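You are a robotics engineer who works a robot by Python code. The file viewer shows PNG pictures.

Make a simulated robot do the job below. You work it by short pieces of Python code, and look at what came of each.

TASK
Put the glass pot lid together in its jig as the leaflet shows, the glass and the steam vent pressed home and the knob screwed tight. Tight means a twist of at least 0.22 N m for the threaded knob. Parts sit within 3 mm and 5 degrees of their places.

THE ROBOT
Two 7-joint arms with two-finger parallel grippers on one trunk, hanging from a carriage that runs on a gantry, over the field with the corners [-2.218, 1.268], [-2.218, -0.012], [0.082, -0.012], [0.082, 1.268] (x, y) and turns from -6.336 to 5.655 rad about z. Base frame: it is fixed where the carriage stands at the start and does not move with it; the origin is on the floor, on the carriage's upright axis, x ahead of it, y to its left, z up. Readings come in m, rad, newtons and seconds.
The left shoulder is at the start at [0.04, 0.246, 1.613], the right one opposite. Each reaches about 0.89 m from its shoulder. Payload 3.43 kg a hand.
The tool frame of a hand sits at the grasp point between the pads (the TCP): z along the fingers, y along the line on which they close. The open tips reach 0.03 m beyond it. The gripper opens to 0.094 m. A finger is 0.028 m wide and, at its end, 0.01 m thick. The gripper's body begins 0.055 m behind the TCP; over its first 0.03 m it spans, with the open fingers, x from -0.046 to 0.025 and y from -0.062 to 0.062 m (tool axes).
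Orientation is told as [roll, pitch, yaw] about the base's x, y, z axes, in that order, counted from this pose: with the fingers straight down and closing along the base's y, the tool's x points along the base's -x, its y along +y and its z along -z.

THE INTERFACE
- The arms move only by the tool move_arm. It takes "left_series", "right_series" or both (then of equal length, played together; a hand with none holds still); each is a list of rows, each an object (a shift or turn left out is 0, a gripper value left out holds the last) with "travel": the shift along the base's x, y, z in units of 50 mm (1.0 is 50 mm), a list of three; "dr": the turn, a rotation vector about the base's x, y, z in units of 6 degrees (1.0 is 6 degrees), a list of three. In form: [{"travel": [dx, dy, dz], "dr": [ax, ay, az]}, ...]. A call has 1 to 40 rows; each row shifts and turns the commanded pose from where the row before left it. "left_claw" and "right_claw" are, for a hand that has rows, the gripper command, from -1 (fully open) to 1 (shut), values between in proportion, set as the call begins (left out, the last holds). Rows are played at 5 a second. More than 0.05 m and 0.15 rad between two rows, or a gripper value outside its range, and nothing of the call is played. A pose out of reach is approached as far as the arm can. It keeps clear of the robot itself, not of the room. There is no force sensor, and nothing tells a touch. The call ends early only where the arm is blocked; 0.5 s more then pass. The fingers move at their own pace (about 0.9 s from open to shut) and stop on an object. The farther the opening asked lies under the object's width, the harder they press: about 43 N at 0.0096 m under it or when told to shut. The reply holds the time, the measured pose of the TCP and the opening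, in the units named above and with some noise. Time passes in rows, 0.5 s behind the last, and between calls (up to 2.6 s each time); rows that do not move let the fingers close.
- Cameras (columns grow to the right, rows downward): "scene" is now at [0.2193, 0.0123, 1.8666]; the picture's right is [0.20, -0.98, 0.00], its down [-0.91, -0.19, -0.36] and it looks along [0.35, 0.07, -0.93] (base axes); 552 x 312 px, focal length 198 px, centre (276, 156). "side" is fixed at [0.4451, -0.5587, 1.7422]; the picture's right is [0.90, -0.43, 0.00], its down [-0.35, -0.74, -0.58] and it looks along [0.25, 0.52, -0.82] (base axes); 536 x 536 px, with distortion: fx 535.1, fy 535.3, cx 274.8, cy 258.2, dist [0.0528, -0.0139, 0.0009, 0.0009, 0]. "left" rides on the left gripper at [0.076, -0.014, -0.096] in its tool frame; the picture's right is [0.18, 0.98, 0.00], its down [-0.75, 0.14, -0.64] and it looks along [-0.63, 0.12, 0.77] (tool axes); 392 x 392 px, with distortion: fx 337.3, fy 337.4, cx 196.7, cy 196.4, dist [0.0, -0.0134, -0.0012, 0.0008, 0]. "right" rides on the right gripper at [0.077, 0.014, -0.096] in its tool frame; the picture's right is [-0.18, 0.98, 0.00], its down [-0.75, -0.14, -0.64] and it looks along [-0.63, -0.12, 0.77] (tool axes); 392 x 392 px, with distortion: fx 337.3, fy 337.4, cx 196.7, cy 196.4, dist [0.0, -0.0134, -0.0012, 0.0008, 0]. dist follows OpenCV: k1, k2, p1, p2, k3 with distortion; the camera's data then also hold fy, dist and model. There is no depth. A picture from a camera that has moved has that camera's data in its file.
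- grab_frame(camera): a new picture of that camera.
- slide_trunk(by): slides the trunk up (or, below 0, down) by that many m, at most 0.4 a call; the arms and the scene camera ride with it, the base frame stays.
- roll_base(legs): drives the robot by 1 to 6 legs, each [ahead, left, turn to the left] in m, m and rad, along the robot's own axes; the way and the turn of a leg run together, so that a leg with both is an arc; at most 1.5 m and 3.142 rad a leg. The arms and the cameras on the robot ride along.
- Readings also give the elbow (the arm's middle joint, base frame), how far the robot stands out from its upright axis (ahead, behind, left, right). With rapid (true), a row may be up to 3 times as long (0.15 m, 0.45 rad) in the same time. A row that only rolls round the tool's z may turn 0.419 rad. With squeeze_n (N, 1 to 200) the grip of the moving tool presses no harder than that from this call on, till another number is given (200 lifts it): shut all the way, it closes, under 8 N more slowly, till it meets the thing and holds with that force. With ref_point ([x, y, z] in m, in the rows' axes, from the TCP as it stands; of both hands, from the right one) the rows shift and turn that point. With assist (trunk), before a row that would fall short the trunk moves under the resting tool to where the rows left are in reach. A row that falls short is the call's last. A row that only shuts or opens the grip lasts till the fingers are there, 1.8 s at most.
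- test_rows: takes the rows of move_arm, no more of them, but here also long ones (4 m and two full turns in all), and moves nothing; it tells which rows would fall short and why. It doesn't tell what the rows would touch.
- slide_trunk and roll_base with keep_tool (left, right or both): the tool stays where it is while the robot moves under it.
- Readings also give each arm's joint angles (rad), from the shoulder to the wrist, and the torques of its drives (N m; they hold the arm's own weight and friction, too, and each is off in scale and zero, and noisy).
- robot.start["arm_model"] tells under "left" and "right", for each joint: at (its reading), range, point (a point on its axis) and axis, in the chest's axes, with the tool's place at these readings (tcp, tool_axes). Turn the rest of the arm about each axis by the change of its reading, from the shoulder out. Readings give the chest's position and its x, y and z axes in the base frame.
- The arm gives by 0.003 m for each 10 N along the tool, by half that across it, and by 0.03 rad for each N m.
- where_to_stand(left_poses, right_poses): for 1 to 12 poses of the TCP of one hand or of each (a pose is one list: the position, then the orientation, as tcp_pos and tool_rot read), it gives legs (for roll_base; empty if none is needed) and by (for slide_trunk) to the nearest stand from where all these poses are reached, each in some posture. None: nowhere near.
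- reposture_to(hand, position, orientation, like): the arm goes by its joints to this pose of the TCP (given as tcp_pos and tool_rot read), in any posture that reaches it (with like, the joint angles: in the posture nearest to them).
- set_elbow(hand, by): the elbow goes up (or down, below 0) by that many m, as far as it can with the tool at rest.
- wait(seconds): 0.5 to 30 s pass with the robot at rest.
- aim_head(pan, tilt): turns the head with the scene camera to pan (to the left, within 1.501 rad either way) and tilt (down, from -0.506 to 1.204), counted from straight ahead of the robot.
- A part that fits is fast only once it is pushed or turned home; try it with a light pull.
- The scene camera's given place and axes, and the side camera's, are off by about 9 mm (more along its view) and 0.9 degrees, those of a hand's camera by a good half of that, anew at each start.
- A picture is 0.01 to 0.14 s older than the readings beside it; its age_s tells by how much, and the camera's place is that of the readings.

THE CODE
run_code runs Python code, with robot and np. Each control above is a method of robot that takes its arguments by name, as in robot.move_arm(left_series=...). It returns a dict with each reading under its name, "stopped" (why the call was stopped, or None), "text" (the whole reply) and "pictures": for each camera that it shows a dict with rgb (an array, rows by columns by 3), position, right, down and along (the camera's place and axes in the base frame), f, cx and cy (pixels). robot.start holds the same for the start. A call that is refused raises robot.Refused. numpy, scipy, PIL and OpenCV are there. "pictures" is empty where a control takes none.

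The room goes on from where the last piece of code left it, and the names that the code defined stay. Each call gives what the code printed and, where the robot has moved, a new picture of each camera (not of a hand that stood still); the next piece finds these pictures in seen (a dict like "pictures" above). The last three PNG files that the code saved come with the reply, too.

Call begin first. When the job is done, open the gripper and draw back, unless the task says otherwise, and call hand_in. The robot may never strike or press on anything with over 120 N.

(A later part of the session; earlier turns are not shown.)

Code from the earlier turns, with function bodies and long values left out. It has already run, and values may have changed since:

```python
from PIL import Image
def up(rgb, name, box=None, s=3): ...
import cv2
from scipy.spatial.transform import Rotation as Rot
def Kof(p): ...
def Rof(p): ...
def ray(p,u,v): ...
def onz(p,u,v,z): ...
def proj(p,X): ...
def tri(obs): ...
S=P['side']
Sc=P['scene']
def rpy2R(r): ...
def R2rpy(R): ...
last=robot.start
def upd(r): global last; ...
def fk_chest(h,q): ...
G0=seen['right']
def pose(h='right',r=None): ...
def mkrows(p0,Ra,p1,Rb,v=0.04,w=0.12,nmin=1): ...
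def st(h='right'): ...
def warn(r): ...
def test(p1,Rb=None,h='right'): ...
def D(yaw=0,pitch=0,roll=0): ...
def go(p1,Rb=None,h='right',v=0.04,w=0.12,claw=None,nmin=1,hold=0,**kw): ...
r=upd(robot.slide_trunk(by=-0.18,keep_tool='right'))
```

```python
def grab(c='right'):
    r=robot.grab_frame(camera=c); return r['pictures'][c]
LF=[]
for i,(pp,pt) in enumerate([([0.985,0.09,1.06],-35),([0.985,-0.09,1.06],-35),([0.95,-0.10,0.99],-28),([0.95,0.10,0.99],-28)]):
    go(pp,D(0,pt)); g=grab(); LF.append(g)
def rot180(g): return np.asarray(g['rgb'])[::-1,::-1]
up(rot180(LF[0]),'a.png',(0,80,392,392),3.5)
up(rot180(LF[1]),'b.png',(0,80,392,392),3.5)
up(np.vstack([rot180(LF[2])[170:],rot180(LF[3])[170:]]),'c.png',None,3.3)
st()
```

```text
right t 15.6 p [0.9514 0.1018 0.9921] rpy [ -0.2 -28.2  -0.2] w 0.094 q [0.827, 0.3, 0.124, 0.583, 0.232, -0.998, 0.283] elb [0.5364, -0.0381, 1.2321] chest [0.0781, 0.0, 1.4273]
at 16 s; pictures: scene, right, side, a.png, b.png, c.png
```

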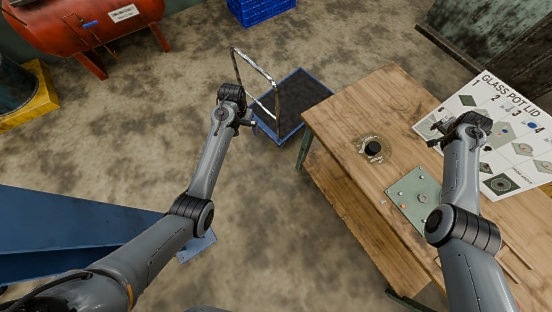

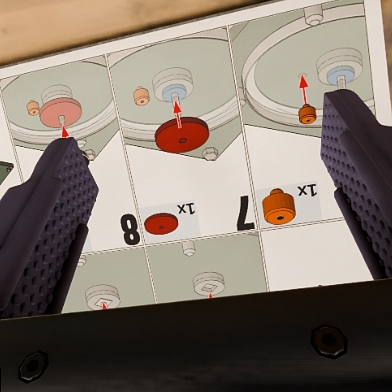

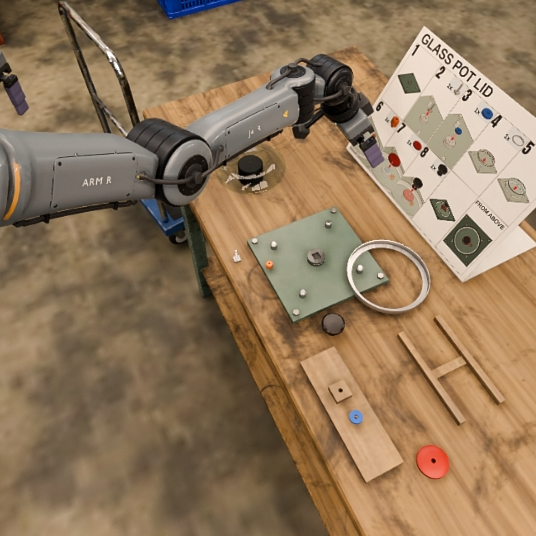

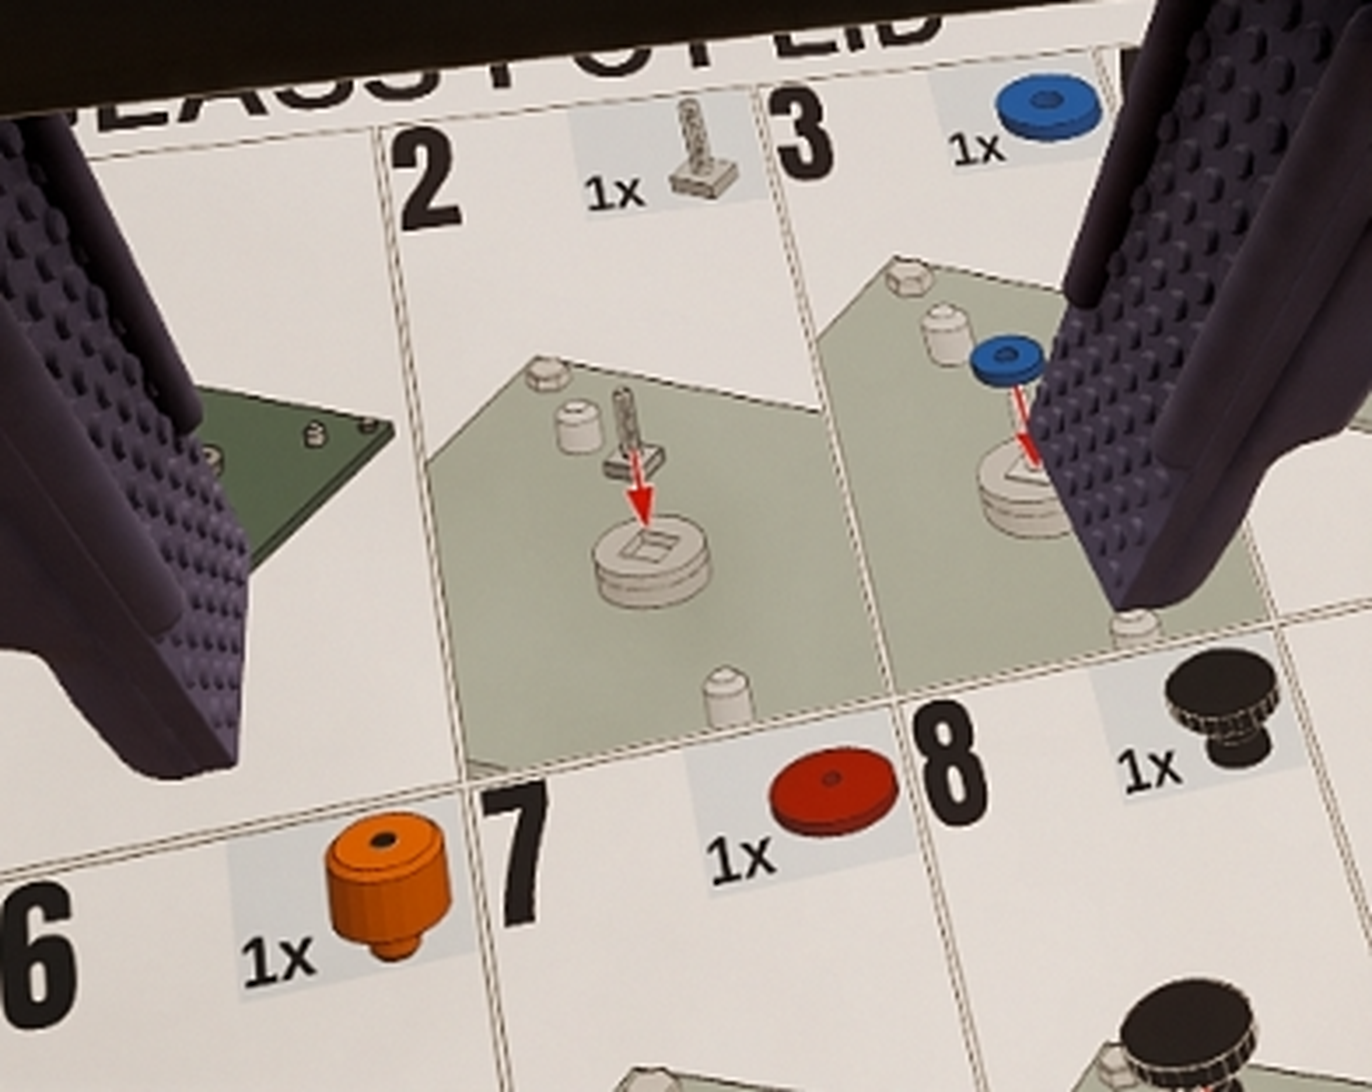

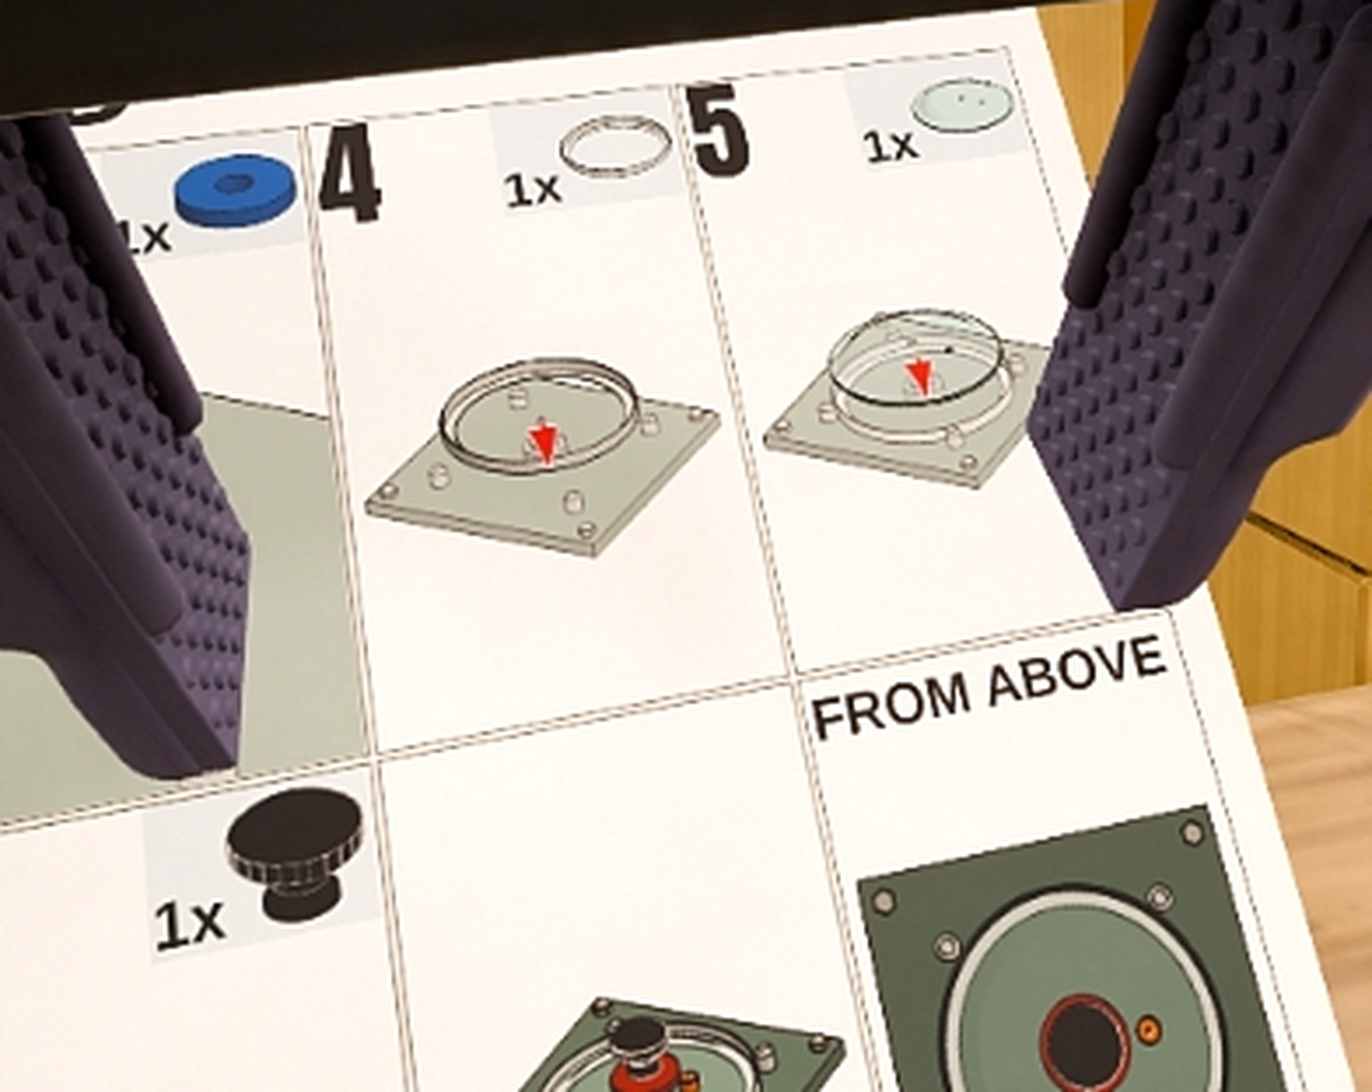

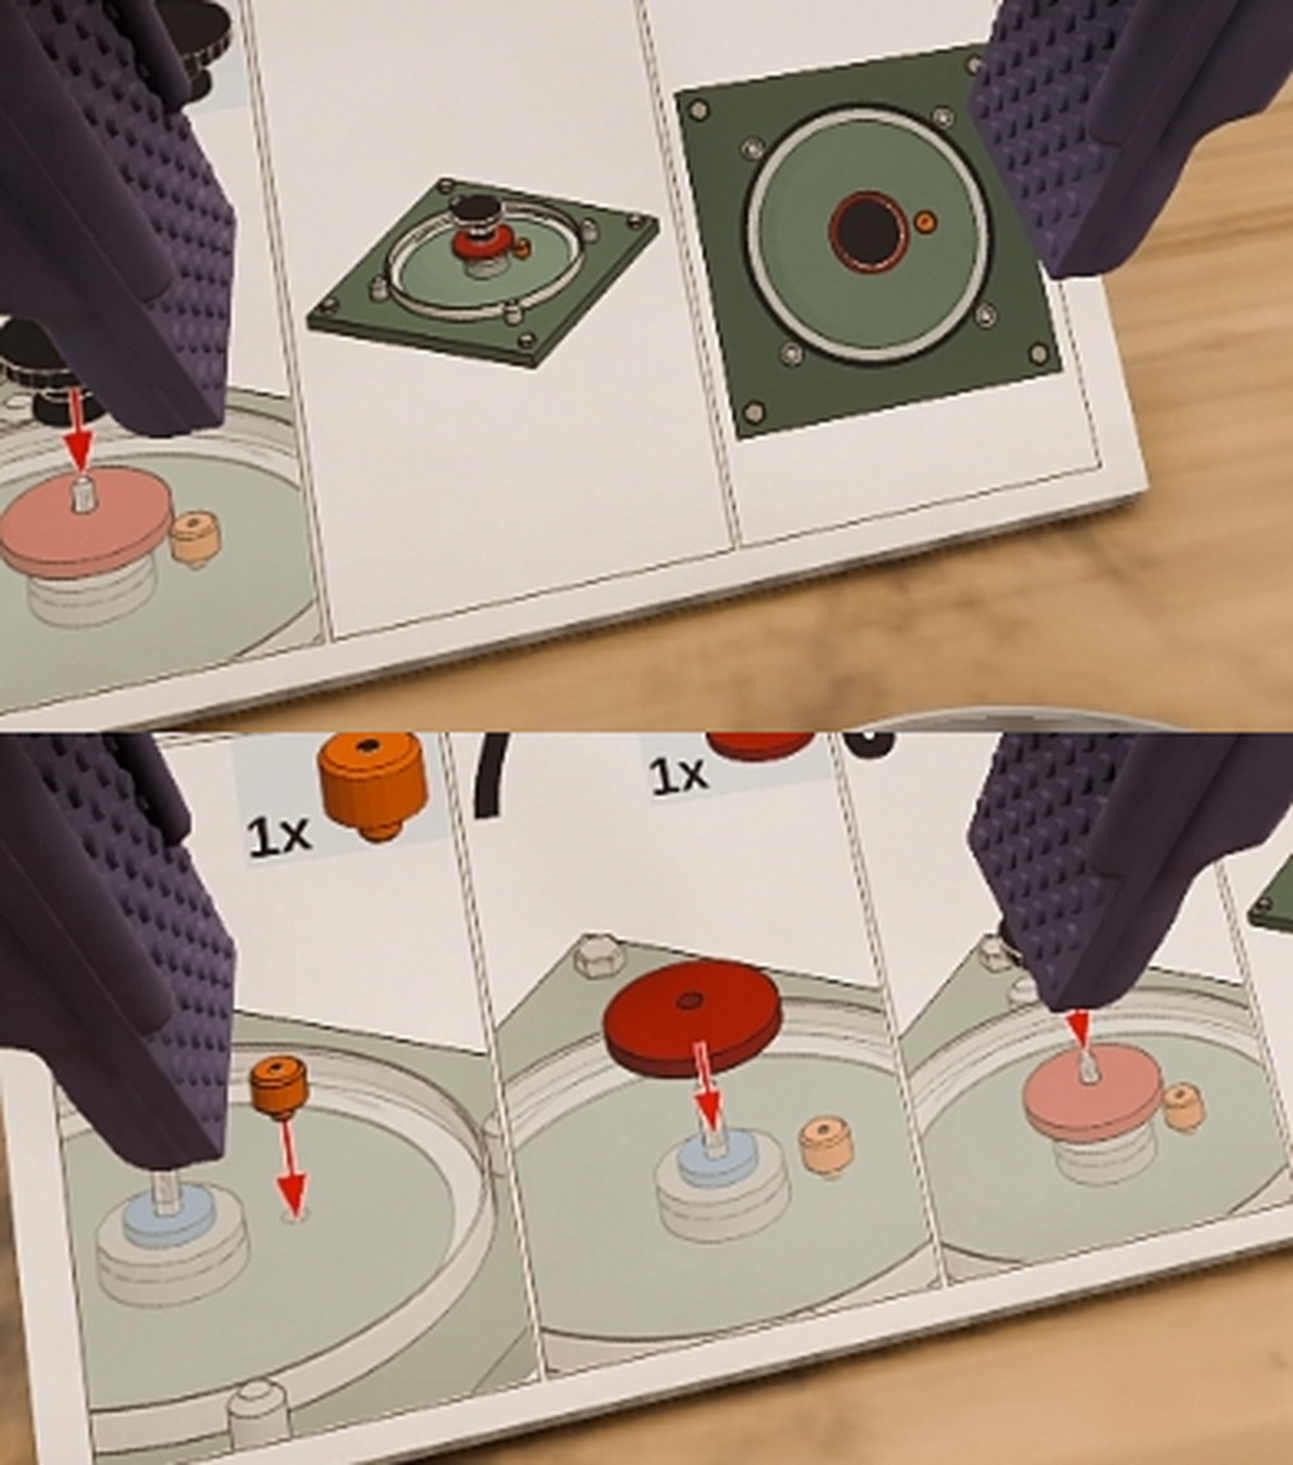

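```python
def grab(c='right',n=1):
    r=robot.grab_frame(camera=c); g=dict(r['pictures'][c])
    if c in('right','left') and c+'_tcp_pos' in r:
        g['tp'],g['tR']=pose(c,r)
    return g
r=robot.grab_frame(camera='right'); print(r.keys())
go([0.80,0.0,1.02],D(0,0))
for i in range(5):
    r=robot.grab_frame(camera='right'); g=r['pictures']['right']; print(r.get('time'),r.get('right_tcp_pos'),r.get('right_tool_rot'),g['position'],g['along'])
st()
for y in [-60,-30,30,60,90,120,150,180]:
    print(y,end=' '); test([0.78,-0.04,0.97],D(y))
```

```text
dict_keys(['stopped', 'text', 'taken', 'pictures'])
None None None [0.7234 0.013  1.1151] [ 0.6318 -0.113  -0.7668]
None None None [0.7234 0.013  1.1151] [ 0.6318 -0.113  -0.7668]
None None None [0.7234 0.013  1.1151] [ 0.6318 -0.113  -0.7668]
None None None [0.7234 0.013  1.1151] [ 0.6318 -0.113  -0.7668]
None None None [0.7234 0.013  1.1151] [ 0.6318 -0.113  -0.7668]
right t 17.4 p [ 0.8004 -0.0002  1.0184] rpy [0.2 0.  0.1] w 0.094 q [0.424, 0.232, 0.45, 1.37, 0.054, -1.848, 0.227] elb [0.4581, -0.0978, 1.1404] chest [0.0793, -0.0005, 1.4256]
-60 every row is in reach
-30 every row is in reach
30 every row is in reach
60 right hand would fall short: row 4, 5, 6, 7, 8, 9 (row 4: the arm would meet the robot's body; short by 0.004 m and 0.052 rad; another posture of the arm reaches the last pose; with assist the robot looks for a place from which the rows are in reach)
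90 right hand would fall short: row 4, 5, 6, 7, 8, 9, 10, 11, 12, 13, 14 (row 4: the arm would meet the robot's body; short by 0.002 m and 0.052 rad; another posture of the arm reaches the last pose; with assist the robot looks for a place from which the rows are in reach)
120 right hand would fall short: row 4, 5, 6, 7, 8, 9, 10, 11, 12, 13, 14, 15, 16, 17, 18 (row 4: the arm would meet the robot's body; short by 0.004 m and 0.122 rad; another posture of the arm reaches the last pose; with assist the robot looks for a place from which the rows are in reach)
150 right hand would fall short: row 4, 5, 6, 7, 8, 9, 10, 11, 12, 13, 14, 15, 16, 17, 18, 19, 20, 21, 22 (row 4: the arm would meet the robot's body; short by 0.003 m and 0.105 rad; another posture of the arm reaches the last pose; with assist the robot looks for a place from which the rows are in reach)
180 right hand would fall short: row 4, 5, 6, 7, 8, 9, 10, 11, 12, 13, 14, 15, 16, 17, 18, 19, 20, 21, 22, 23, 24, 25, 26, 27 (row 4: the arm would meet the robot's body; short by 0.002 m and 0.105 rad; another posture of the arm reaches the last pose; with assist the robot looks for a place from which the rows are in reach)
at 17 s; pictures: scene, right, side
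```

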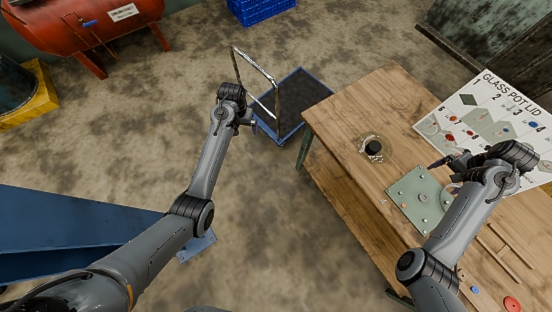

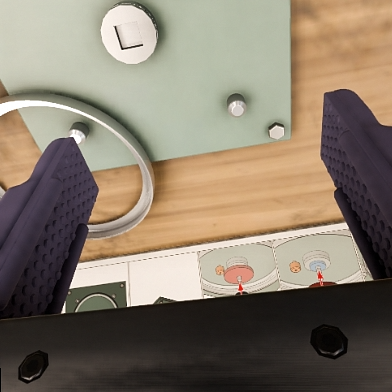

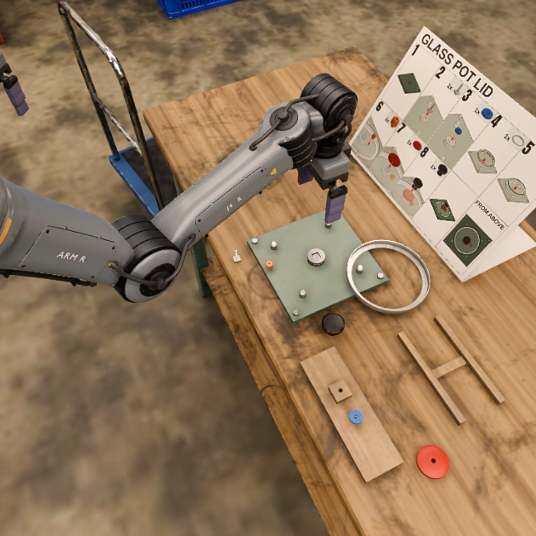

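```python
for i in range(4):
    r=upd(robot.wait(seconds=0.5)); g=grab(); print(r['right_tcp_pos'],r['right_tool_rot'],g['position'],g['along'])
p,R=pose()
print('mount',R.T@(g['position']-p), R.T@Rof(g))
Mp0=R.T@(g['position']-p); MR0=R.T@Rof(g)
def lookpose(X,R,dist,uv=(205,150)):
    n=np.array([(uv[0]-196.7)/337.3,(uv[1]-196.4)/337.3,1]);n/=np.linalg.norm(n)
    return np.array(X)-R@(Mp0+dist*MR0@n)
JC=np.array([0.785,-0.04,0.87])
for y,d in [(0,.28),(-45,.28),(-90,.28),(-130,.28)]:
    print(y,lookpose(JC,D(y),d)); test(lookpose(JC,D(y),d),D(y))
```

```text
[0.8, -0.0006, 1.0182] [0.006, 0.005, 0.003] [0.7246 0.0122 1.115 ] [ 0.6288 -0.113  -0.7693]
[0.8001, -0.0005, 1.0182] [0.006, 0.005, 0.003] [0.7247 0.0122 1.115 ] [ 0.6288 -0.1129 -0.7693]
[0.8001, -0.0005, 1.0182] [0.006, 0.005, 0.003] [0.7247 0.0122 1.115 ] [ 0.6289 -0.1128 -0.7693]
[0.8001, -0.0005, 1.0182] [0.006, 0.005, 0.003] [0.7247 0.0122 1.115 ] [ 0.6289 -0.1128 -0.7693]
mount [ 0.0758  0.0135 -0.0963] [[-0.1847 -0.7523 -0.6324]
 [ 0.9828 -0.141  -0.1193]
 [ 0.0006 -0.6435  0.7654]]
0 [ 0.7129 -0.0325  1.0105]
every row is in reach
-45 [0.7393 0.0163 1.0105]
every row is in reach
-90 [0.7925 0.0321 1.0105]
every row is in reach
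-130 [0.8371 0.0104 1.0105]
every row is in reach
at 19 s; pictures: scene, side
```

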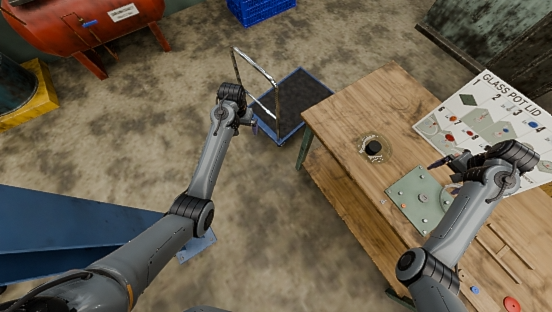

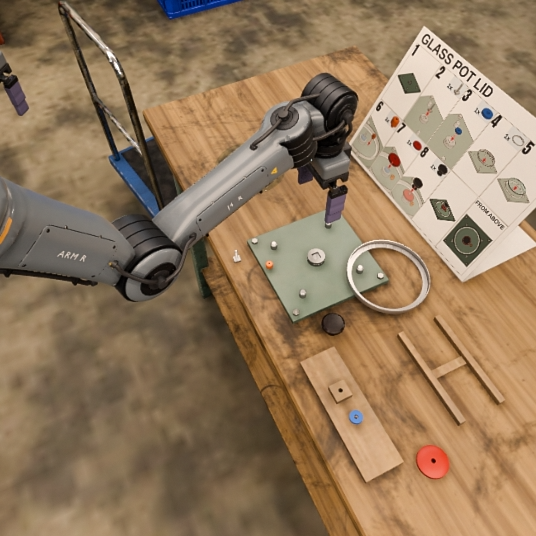

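```python
def snap(h='right',t=0.5):
    r=upd(robot.wait(seconds=t)); g=grab(h); g['tp'],g['tR']=pose(h); g['w']=r[h+'_grip_width']; return g
V=[]
plan=[(JC,D(0),.30),(JC+[-.07,.04,0],D(-10),.24),(JC+[0.03,-.09,0],D(-20),.25),(JC,D(-45),.30),(JC+[-.06,.05,0],D(-60,0,0),.22),(JC,D(-90),.30),(JC+[0.04,-.08,0],D(-100),.24),(JC,D(-130),.30),(JC+[-.05,.0,0],D(-135),.22),(JC,D(-90,0,0),.2),(JC,D(-30,-15),.24),(JC+[-0.02,-0.08,0],D(0,0),.21)]
for X,R,d in plan:
    p=lookpose(X,R,d)
    r=go(p,R)
    if r['stopped']: break
    g=snap(); V.append(g)
    print(p, g['tp']-p, Rot.from_matrix(g['tR']@R.T).as_rotvec(), g['tR'].T@(g['position']-g['tp']))
def sheet(gs,name,cols=4,s=1):
    ims=[np.asarray(g['rgb']) for g in gs]
    while len(ims)%cols: ims.append(np.zeros_like(ims[0]))
    up(np.vstack([np.hstack(ims[i:i+cols]) for i in range(0,len(ims),cols)]),name,None,s)
sheet(V,'a.png')
```

```text
!! right hand out of reach, approached as far as the arm can: row 3 (row 3: the arm would meet the robot's body; short by 0.011 m and 0.0 rad)
[ 0.7024 -0.031   1.0274] [0.0114 0.0045 0.0007] [0.006 0.003 0.001] [ 0.0783  0.0141 -0.0966]
[0.6656 0.0133 0.9766] [-0.0005 -0.002  -0.0005] [-0.0013 -0.0018  0.0005] [ 0.0772  0.0143 -0.0978]
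[ 0.764  -0.1058  0.9851] [ 0.0015 -0.0012 -0.0014] [-0.0003 -0.0009 -0.0049] [ 0.078   0.013  -0.0971]
[0.7329 0.0248 1.0274] [-0.0009  0.001  -0.0003] [ 0.     -0.0014  0.0024] [ 0.0758  0.0137 -0.0961]
[0.7074 0.0465 0.9597] [-0.0005 -0.0005  0.0029] [-0.0027  0.0007  0.0002] [ 0.0769  0.0151 -0.0963]
[0.794  0.0426 1.0274] [-0.0002 -0.0003 -0.0003] [ 0.004  -0.002  -0.0032] [ 0.076   0.0146 -0.0955]
[ 0.8383 -0.0706  0.9766] [-0.0014 -0.0021 -0.0026] [-0.0012 -0.0008  0.0043] [ 0.0761  0.0147 -0.0972]
[0.845  0.0175 1.0274] [-0.0007  0.0036  0.0016] [-0.0006  0.007  -0.0021] [ 0.0756  0.0155 -0.0956]
[ 0.7657 -0.0136  0.9597] [ 0.0006 -0.0027  0.0025] [ 0.0007 -0.0049  0.0012] [ 0.076   0.0126 -0.0965]
[ 0.7865 -0.0102  0.9428] [-0.0002  0.0019 -0.0039] [-0.002  -0.002  -0.0022] [ 0.0761  0.0147 -0.0973]
[0.7207 0.0023 0.9598] [ 0.0013 -0.0007 -0.0002] [-0.0021  0.0021 -0.0012] [ 0.0773  0.0133 -0.096 ]
[ 0.7299 -0.1178  0.9513] [-0.0009  0.0009  0.    ] [-0.001  0.001  0.001] [ 0.078   0.0141 -0.0978]
at 42 s; pictures: scene, right, side, a.png
```

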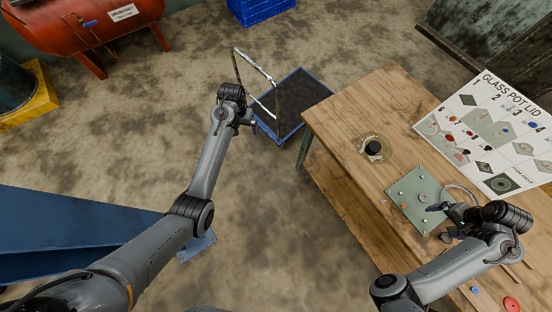

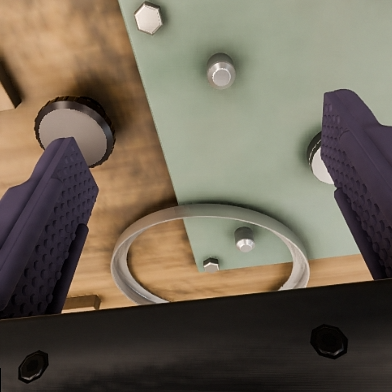

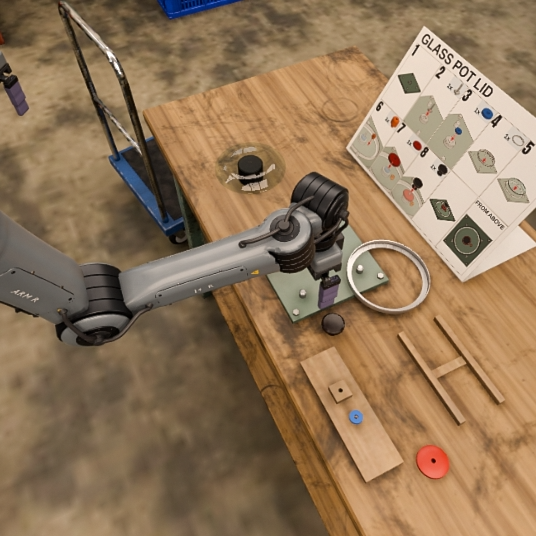

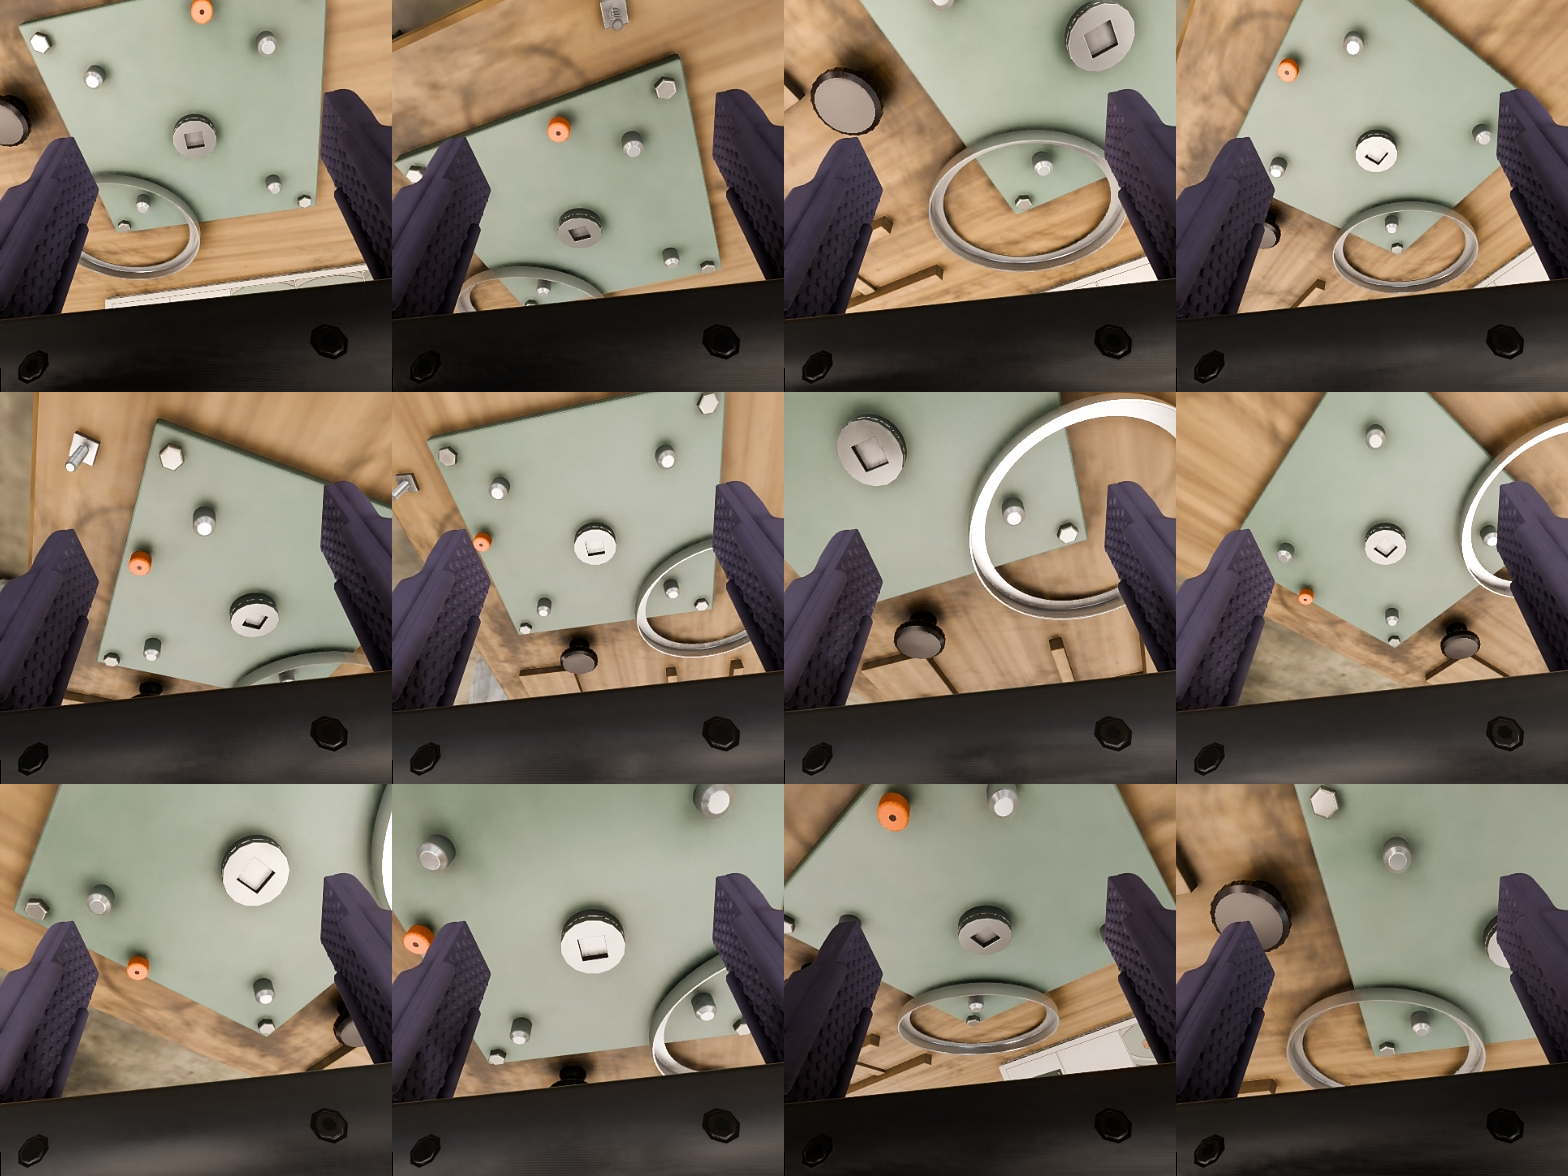

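```python
from scipy.optimize import least_squares
OB=[dict(vent=(202,12),bA=(40,42),pA=(93,79),pB=(267,46),boss=(195,139),pC=(273,188),bC=(304,202),pD=(142,208),bD=(124,227)),
dict(vent=(167,131),bB=(274,89),pB=(241,148),boss=(188,231),pC=(279,261),bC=(316,266),pD=(152,292)),
dict(boss=(317,38),pD=(259,168),bD=(239,203)),
dict(vent=(111,71),pB=(177,47),boss=(200,154),pA=(101,171),pC=(306,137),pD=(215,229),bD=(221,248)),
dict(bB=(171,66),pB=(204,134),vent=(139,174),boss=(254,228),pA=(151,262),bA=(111,269)),
dict(bB=(55,64),pB=(106,99),pC=(275,68),bC=(316,12),vent=(90,152),boss=(203,155),pA=(152,218),bA=(132,238),pD=(280,202),bD=(309,213)),
dict(boss=(86,61),pD=(230,125),bD=(283,143)),
dict(pC=(200,48),boss=(209,156),pB=(108,162),vent=(129,207),pA=(216,228),bA=(218,249)),
dict(boss=(255,91),pB=(99,119),bB=(36,126),vent=(137,187),pA=(265,212),bA=(266,244)),
dict(boss=(201,161),pB=(39,72),pC=(327,16),vent=(24,158),pA=(128,253),pD=(313,229)),
dict(vent=(108,33),pB=(219,22),boss=(201,152),pD=(191,223)),
dict(bA=(148,19),pA=(223,76),pD=(245,244),bD=(211,266))]
names=sorted({k for o in OB for k in o})
X0=np.array([tri([(V[i],*o[n]) for i,o in enumerate(OB) if n in o])[0] for n in names])
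Mp0=np.mean([g['tR'].T@(g['position']-g['tp']) for g in V],0)
MR0=Rot.from_matrix([g['tR'].T@Rof(g) for g in V]).mean().as_matrix()
print(Mp0,MR0)
print(np.array([Rot.from_matrix(MR0.T@g['tR'].T@Rof(g)).as_rotvec() for g in V]))
def withpose(g,p,R):
    o=dict(g);o['position']=p;o['right'],o['down'],o['along']=R.T;return o
def cor(g,m,mode='cam'):
    if mode=='cam': p,R=np.array(g['position']),Rof(g)
    else: p,R=g['tp']+g['tR']@Mp0,g['tR']@MR0
    return withpose(g,p+R@m[:3],R@Rot.from_rotvec(m[3:6]).as_matrix())
for mode in ['cam','tcp']:
    def res(x):
        X=x[6:].reshape(-1,3);out=[]
        for g,o in zip(V,OB):
            c=cor(g,x[:6],mode); idx=[names.index(k) for k in o]
            out.append((proj(c,X[idx])+0.5-np.array(list(o.values()))).ravel())
        return np.concatenate(out)
    s=least_squares(res,np.r_[np.zeros(6),X0.ravel()],x_scale=0.001)
    print(mode,'rms',np.sqrt(np.mean(s.fun**2)),s.x[:6])
    print(dict(zip(names,s.x[6:].reshape(-1,3))))
```

```text
[ 0.0768  0.0141 -0.0966] [[-0.1835 -0.7541 -0.6306]
 [ 0.983  -0.1405 -0.118 ]
 [ 0.0004 -0.6416  0.7671]]
[[ 0.0009  0.001  -0.0017]
 [-0.0006  0.0001  0.0009]
 [-0.001  -0.0012 -0.0014]
 [ 0.0002  0.0014  0.0025]
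 [-0.0001 -0.0007  0.0004]
 [-0.0027  0.0016 -0.0021]
 [ 0.0001 -0.0019 -0.0005]
 [ 0.0017 -0.0002 -0.0009]
 [-0.0005  0.0004  0.0007]
 [ 0.0017 -0.0008 -0.0009]
 [ 0.0006 -0.0012  0.0007]
 [-0.0003  0.0014  0.0023]]
cam rms 1.0794287375609397 [ 0.0005 -0.0008  0.0091 -0.008  -0.0068  0.0018]
{'bA': array([ 0.689 , -0.1333,  0.8702]), 'bB': array([0.6901, 0.0503, 0.8699]), 'bC': array([0.8738, 0.0489, 0.868 ]), 'bD': array([ 0.8732, -0.135 ,  0.8692]), 'boss': array([ 0.7815, -0.0425,  0.8739]), 'pA': array([ 0.7189, -0.1037,  0.8775]), 'pB': array([0.7191, 0.0206, 0.8758]), 'pC': array([0.8454, 0.0195, 0.8744]), 'pD': array([ 0.8441, -0.1059,  0.8767]), 'vent': array([ 0.6891, -0.0196,  0.8777])}
tcp rms 0.8727329229676004 [-0.0012  0.0025  0.0062 -0.0036  0.003  -0.0064]
{'bA': array([ 0.6906, -0.1344,  0.873 ]), 'bB': array([0.6892, 0.0498, 0.8728]), 'bC': array([0.874 , 0.0509, 0.8704]), 'bD': array([ 0.8741, -0.1332,  0.8726]), 'boss': array([ 0.7818, -0.0418,  0.8777]), 'pA': array([ 0.7199, -0.1043,  0.8805]), 'pB': array([0.7187, 0.0206, 0.8795]), 'pC': array([0.8447, 0.0209, 0.8777]), 'pD': array([ 0.8446, -0.1044,  0.8802]), 'vent': array([ 0.6892, -0.02  ,  0.8813])}
at 42 s; pictures: none, as the robot has not moved
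```

```python
def crop(g,c,hw=40,s=6):
    im=Image.fromarray(np.asarray(g['rgb']).astype(np.uint8)).crop((int(c[0])-hw,int(c[1])-hw,int(c[0])+hw,int(c[1])+hw))
    return np.asarray(im.resize((2*hw*s,2*hw*s),Image.BICUBIC))
def grid(ims,name,cols=3):
    ims=list(ims)
    while len(ims)%cols: ims.append(np.zeros_like(ims[0]))
    Image.fromarray(np.vstack([np.hstack(ims[i:i+cols]) for i in range(0,len(ims),cols)])).save(name)
grid([crop(V[2],(317,40)),crop(V[6],(86,61)),crop(V[9],(201,161)),crop(V[4],(82,60)),crop(V[1],(221,30)),crop(V[10],(108,35)),crop(V[4],(139,174)),crop(V[11],(190,50)),crop(V[2],(60,100))],'a.png')
up(V[2]['rgb'],'b.png',(130,110,360,290),6)
up(V[6]['rgb'],'c.png',(170,0,392,240),5)
```

```text
at 42 s; pictures: a.png, b.png, c.png
```

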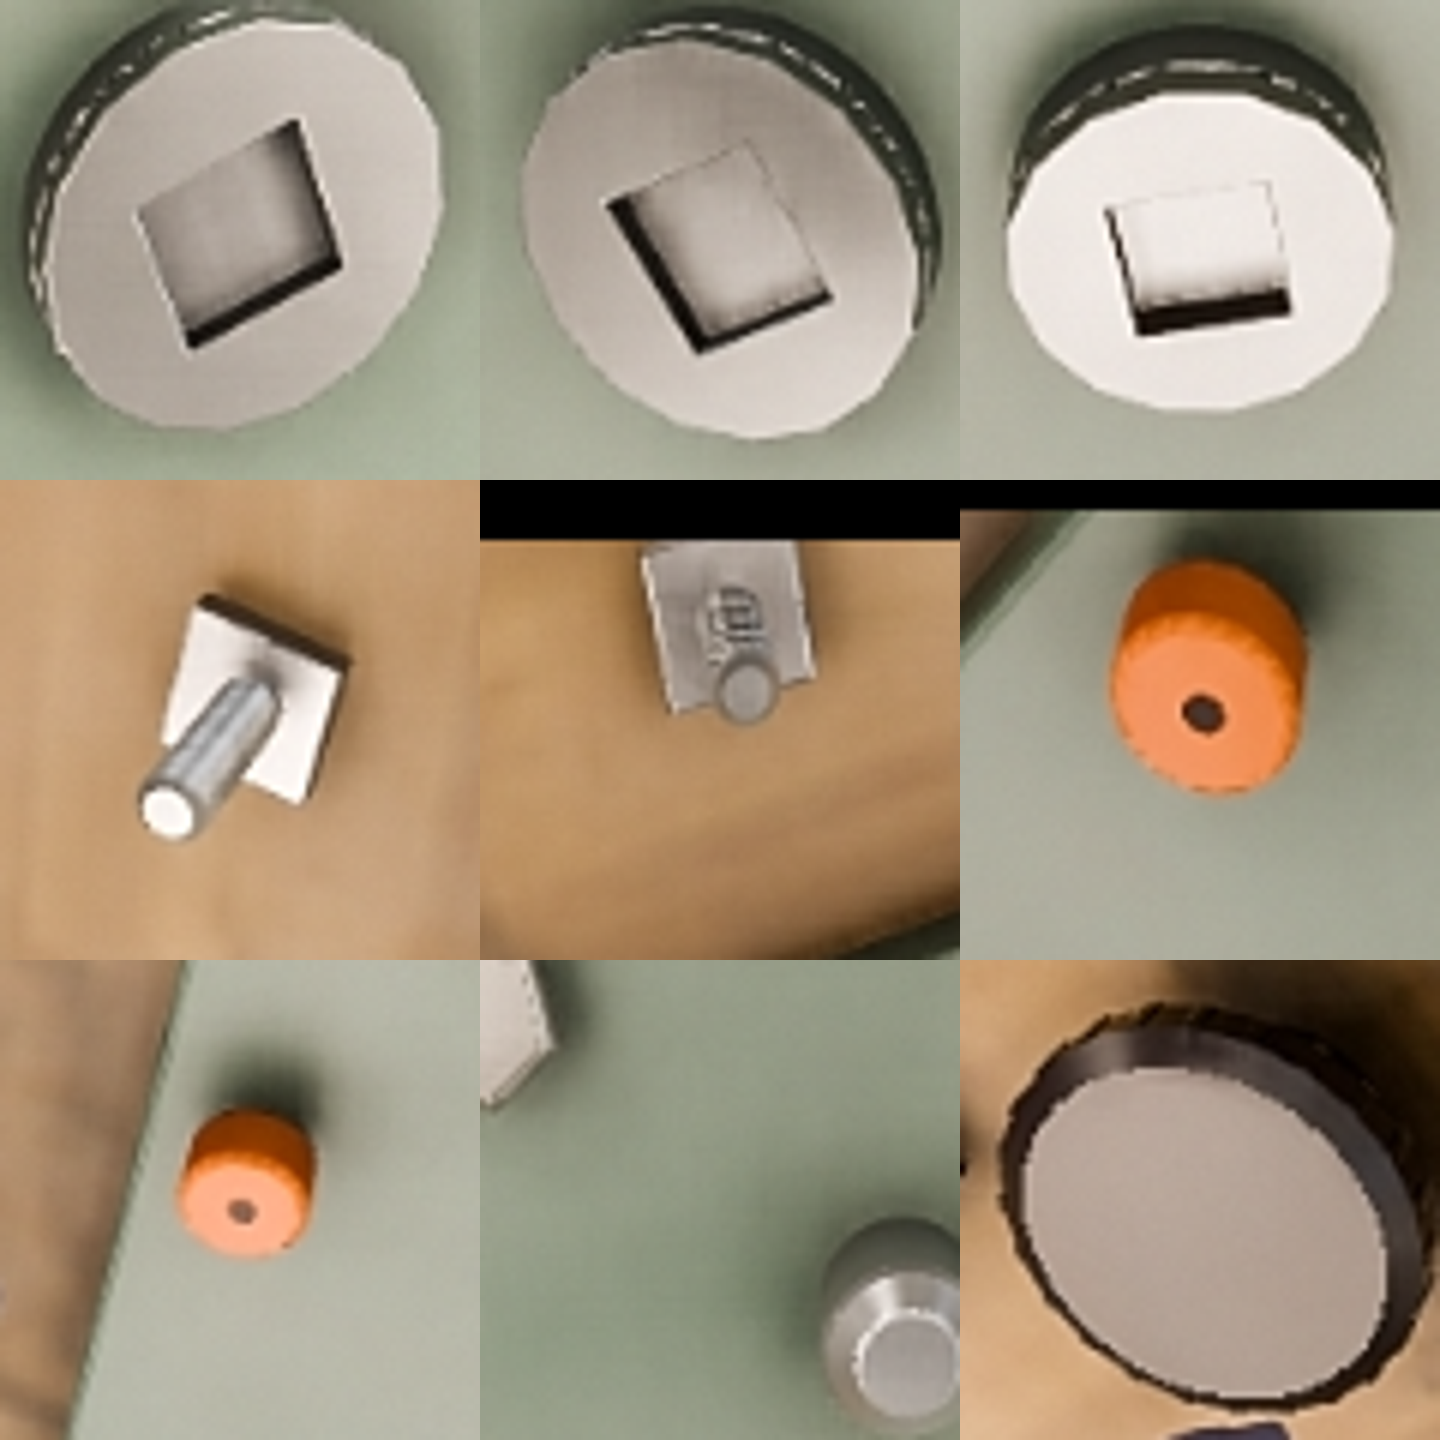

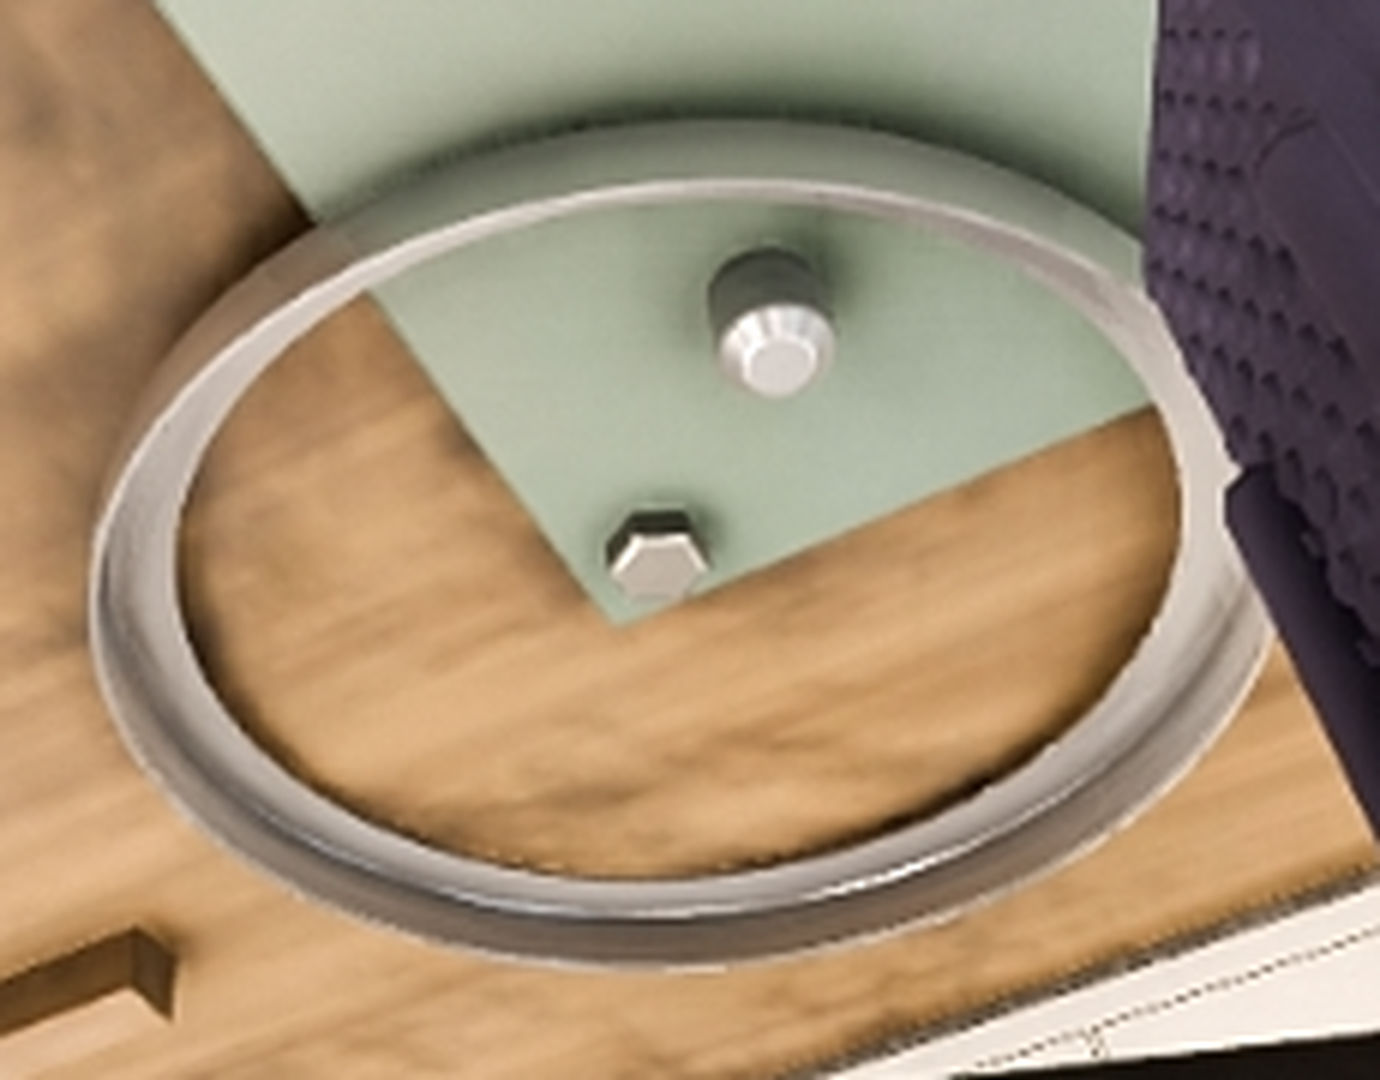

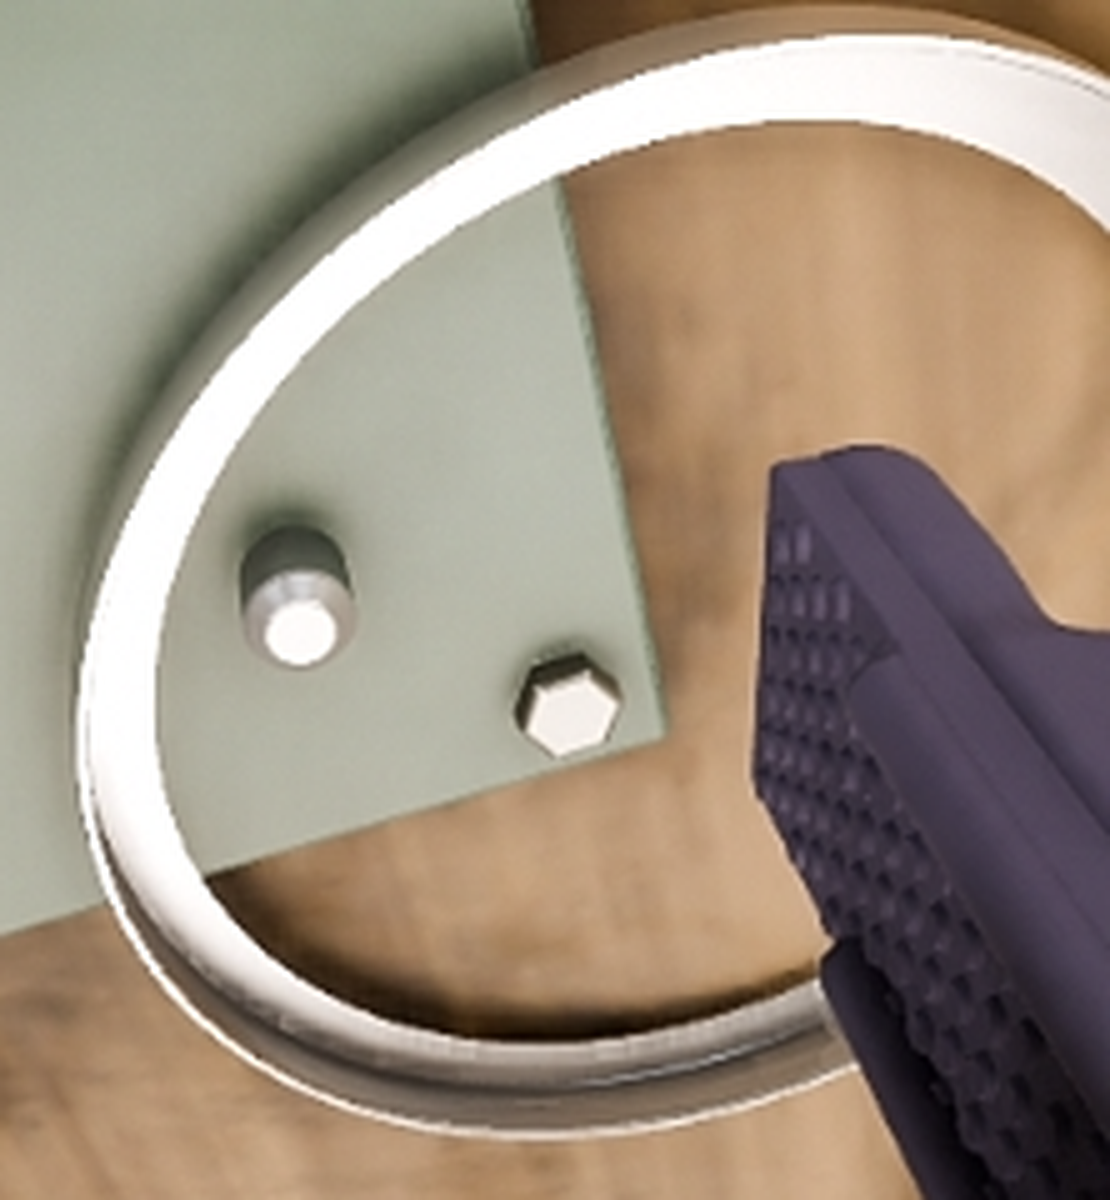

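```python
from scipy.ndimage import map_coordinates, gaussian_filter
# mask of the open fingers and body in the right camera
MASK=np.ones((392,392),np.uint8)
cv2.fillPoly(MASK,[np.array([[0,185],[28,172],[50,136],[76,132],[104,186],[94,225],[72,310],[376,275],[345,230],[317,155],[320,88],[352,84],[378,120],[391,120],[391,391],[0,391]])],0)
def edges(g,uv,nr,k=3.0,mask=MASK,sig=0.6,thr=6,pol=None):
    key='_f%g'%sig
    if key not in g: g[key]=gaussian_filter(np.asarray(g['rgb']).astype(float),(sig,sig,0))
    im=g[key]; H,W=im.shape[:2]
    s=np.arange(-k,k+.01,.25); tg=np.c_[-nr[:,1],nr[:,0]]
    prof=0
    for t in (-.8,0,.8):
        pts=uv[:,None,:]+s[None,:,None]*nr[:,None,:]+t*tg[:,None,:]
        prof=prof+np.stack([map_coordinates(im[...,c],[pts[...,1],pts[...,0]],order=1,mode='nearest') for c in range(3)],-1)/3
    d=(prof[:,4:]-prof[:,:-4]); sm=s[2:-2]
    G=np.linalg.norm(d,axis=-1) if pol is None else np.maximum(d@np.array(pol,float),0)
    j=G.argmax(1); N=len(uv); ok=(j>0)&(j<G.shape[1]-1); j=np.clip(j,1,G.shape[1]-2); i=np.arange(N)
    # centroid of the peak
    Wt=np.maximum(G-0.6*G[i,j][:,None],0)*(np.abs(sm[None]-sm[j][:,None])<=1.25)
    off=(Wt*sm).sum(1)/(Wt.sum(1)+1e-9)
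    ok&=G[i,j]>thr
    ok&=(uv[:,0]>3)&(uv[:,0]<W-4)&(uv[:,1]>3)&(uv[:,1]<H-4)
    if mask is not None:
        ok&=mask[np.clip(uv[:,1].astype(int),0,H-1),np.clip(uv[:,0].astype(int),0,W-1)]>0
    return uv+off[:,None]*nr, ok
def fproj(g,X,p=None,R=None):
    if p is None: p,R=np.array(g['position']),Rof(g)
    Xc=(X-p)@R; x=Xc[:,0]/Xc[:,2];y=Xc[:,1]/Xc[:,2]; k1,k2,p1,p2,k3=g.get('dist',np.zeros(5)); r2=x*x+y*y
    f=1+k1*r2+k2*r2*r2+k3*r2**3
    return np.c_[g['f']*(x*f+2*p1*x*y+p2*(r2+2*x*x))+g['cx'], g.get('fy',g['f'])*(y*f+p1*(r2+2*y*y)+2*p2*x*y)+g['cy']]
def circ(c,r,n=40,R=np.eye(3),a0=0,a1=2*np.pi):
    a=np.linspace(a0,a1,n,endpoint=False)
    return np.array(c)+r*np.c_[np.cos(a),np.sin(a),0*a]@R.T, np.c_[-np.sin(a),np.cos(a),0*a]@R.T
def poly(c,ap,yaw,m,n,frac=0.85):
    X=[];T=[]
    for i in range(m):
        a=yaw+i*2*np.pi/m; u=np.array([np.cos(a),np.sin(a),0]);t=np.array([-np.sin(a),np.cos(a),0])
        for s in np.linspace(-frac,frac,n): X.append(np.array(c)+ap*u+s*ap*np.tan(np.pi/m)*t);T.append(t)
    return np.array(X),np.array(T)
def normals(g,X,T,p=None,R=None):
    a=fproj(g,X,p,R);b=fproj(g,X+1e-4*T,p,R);t=b-a;t/=np.linalg.norm(t,axis=1)[:,None]
    return a,np.c_[t[:,1],-t[:,0]]
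def draw(g,pts,box=None,s=3,name=None,cols=[(255,0,0),(0,0,255),(255,0,255),(0,160,0),(255,255,0)],rad=1):
    im=Image.fromarray(np.asarray(g['rgb']).astype(np.uint8))
    box=box or (0,0,im.width,im.height); box=tuple(int(b) for b in box)
    im=np.array(im.crop(box).resize((int((box[2]-box[0])*s),int((box[3]-box[1])*s)),Image.BICUBIC))
    for k,P_ in enumerate(pts):
        for u,v in np.atleast_2d(P_):
            if abs(u)<2000 and abs(v)<2000: cv2.circle(im,(int(round((u+.5-box[0])*s-.5)),int(round((v+.5-box[1])*s-.5))),rad,cols[k%len(cols)],-1)
    if name: Image.fromarray(im).save(name)
    return im
m1=s.x[:6].copy(); FX=dict(zip(names,s.x[6:].reshape(-1,3)))
# per view PnP start from the manual points
def viewpose(g,d):
    c=cor(g,m1,'tcp'); R=Rof(c); return c['position']+d[:3], Rot.from_rotvec(d[3:]).as_matrix()@R
c5=cor(V[5],m1,'tcp');c4=cor(V[4],m1,'tcp');c1=cor(V[1],m1,'tcp');c0=cor(V[0],m1,'tcp');c6=cor(V[6],m1,'tcp');c2=cor(V[2],m1,'tcp')
print(tri([(c6,170+665/5-.5,737/5-.5),(c2,130+618/6-.5,110+630/6-.5)]))
print(tri([(c4,157,34),(c1,287,61),(c5,36,49)]))
print([onz(c2,277+x/6-.5,y/6-.5,0.8777) for x,y in [(135,213),(298,117),(343,267),(190,350),(45,270),(443,170)]])
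```

```text
(array([ 0.8864, -0.1446,  0.8692]), [array([-0.1, -0.1]), array([-0. ,  0.1])])
(array([0.6782, 0.061 , 0.8672]), [array([ 0.3, -1.1]), array([-0.6,  0.5]), array([-0.2,  0.3])])
[array([ 0.776 , -0.0493,  0.8777]), array([ 0.7756, -0.034 ,  0.8777]), array([ 0.7903, -0.0342,  0.8777]), array([ 0.7904, -0.0489,  0.8777]), array([ 0.7765, -0.0583,  0.8777]), array([ 0.7866, -0.024 ,  0.8777])]
at 42 s; pictures: none, as the robot has not moved
```

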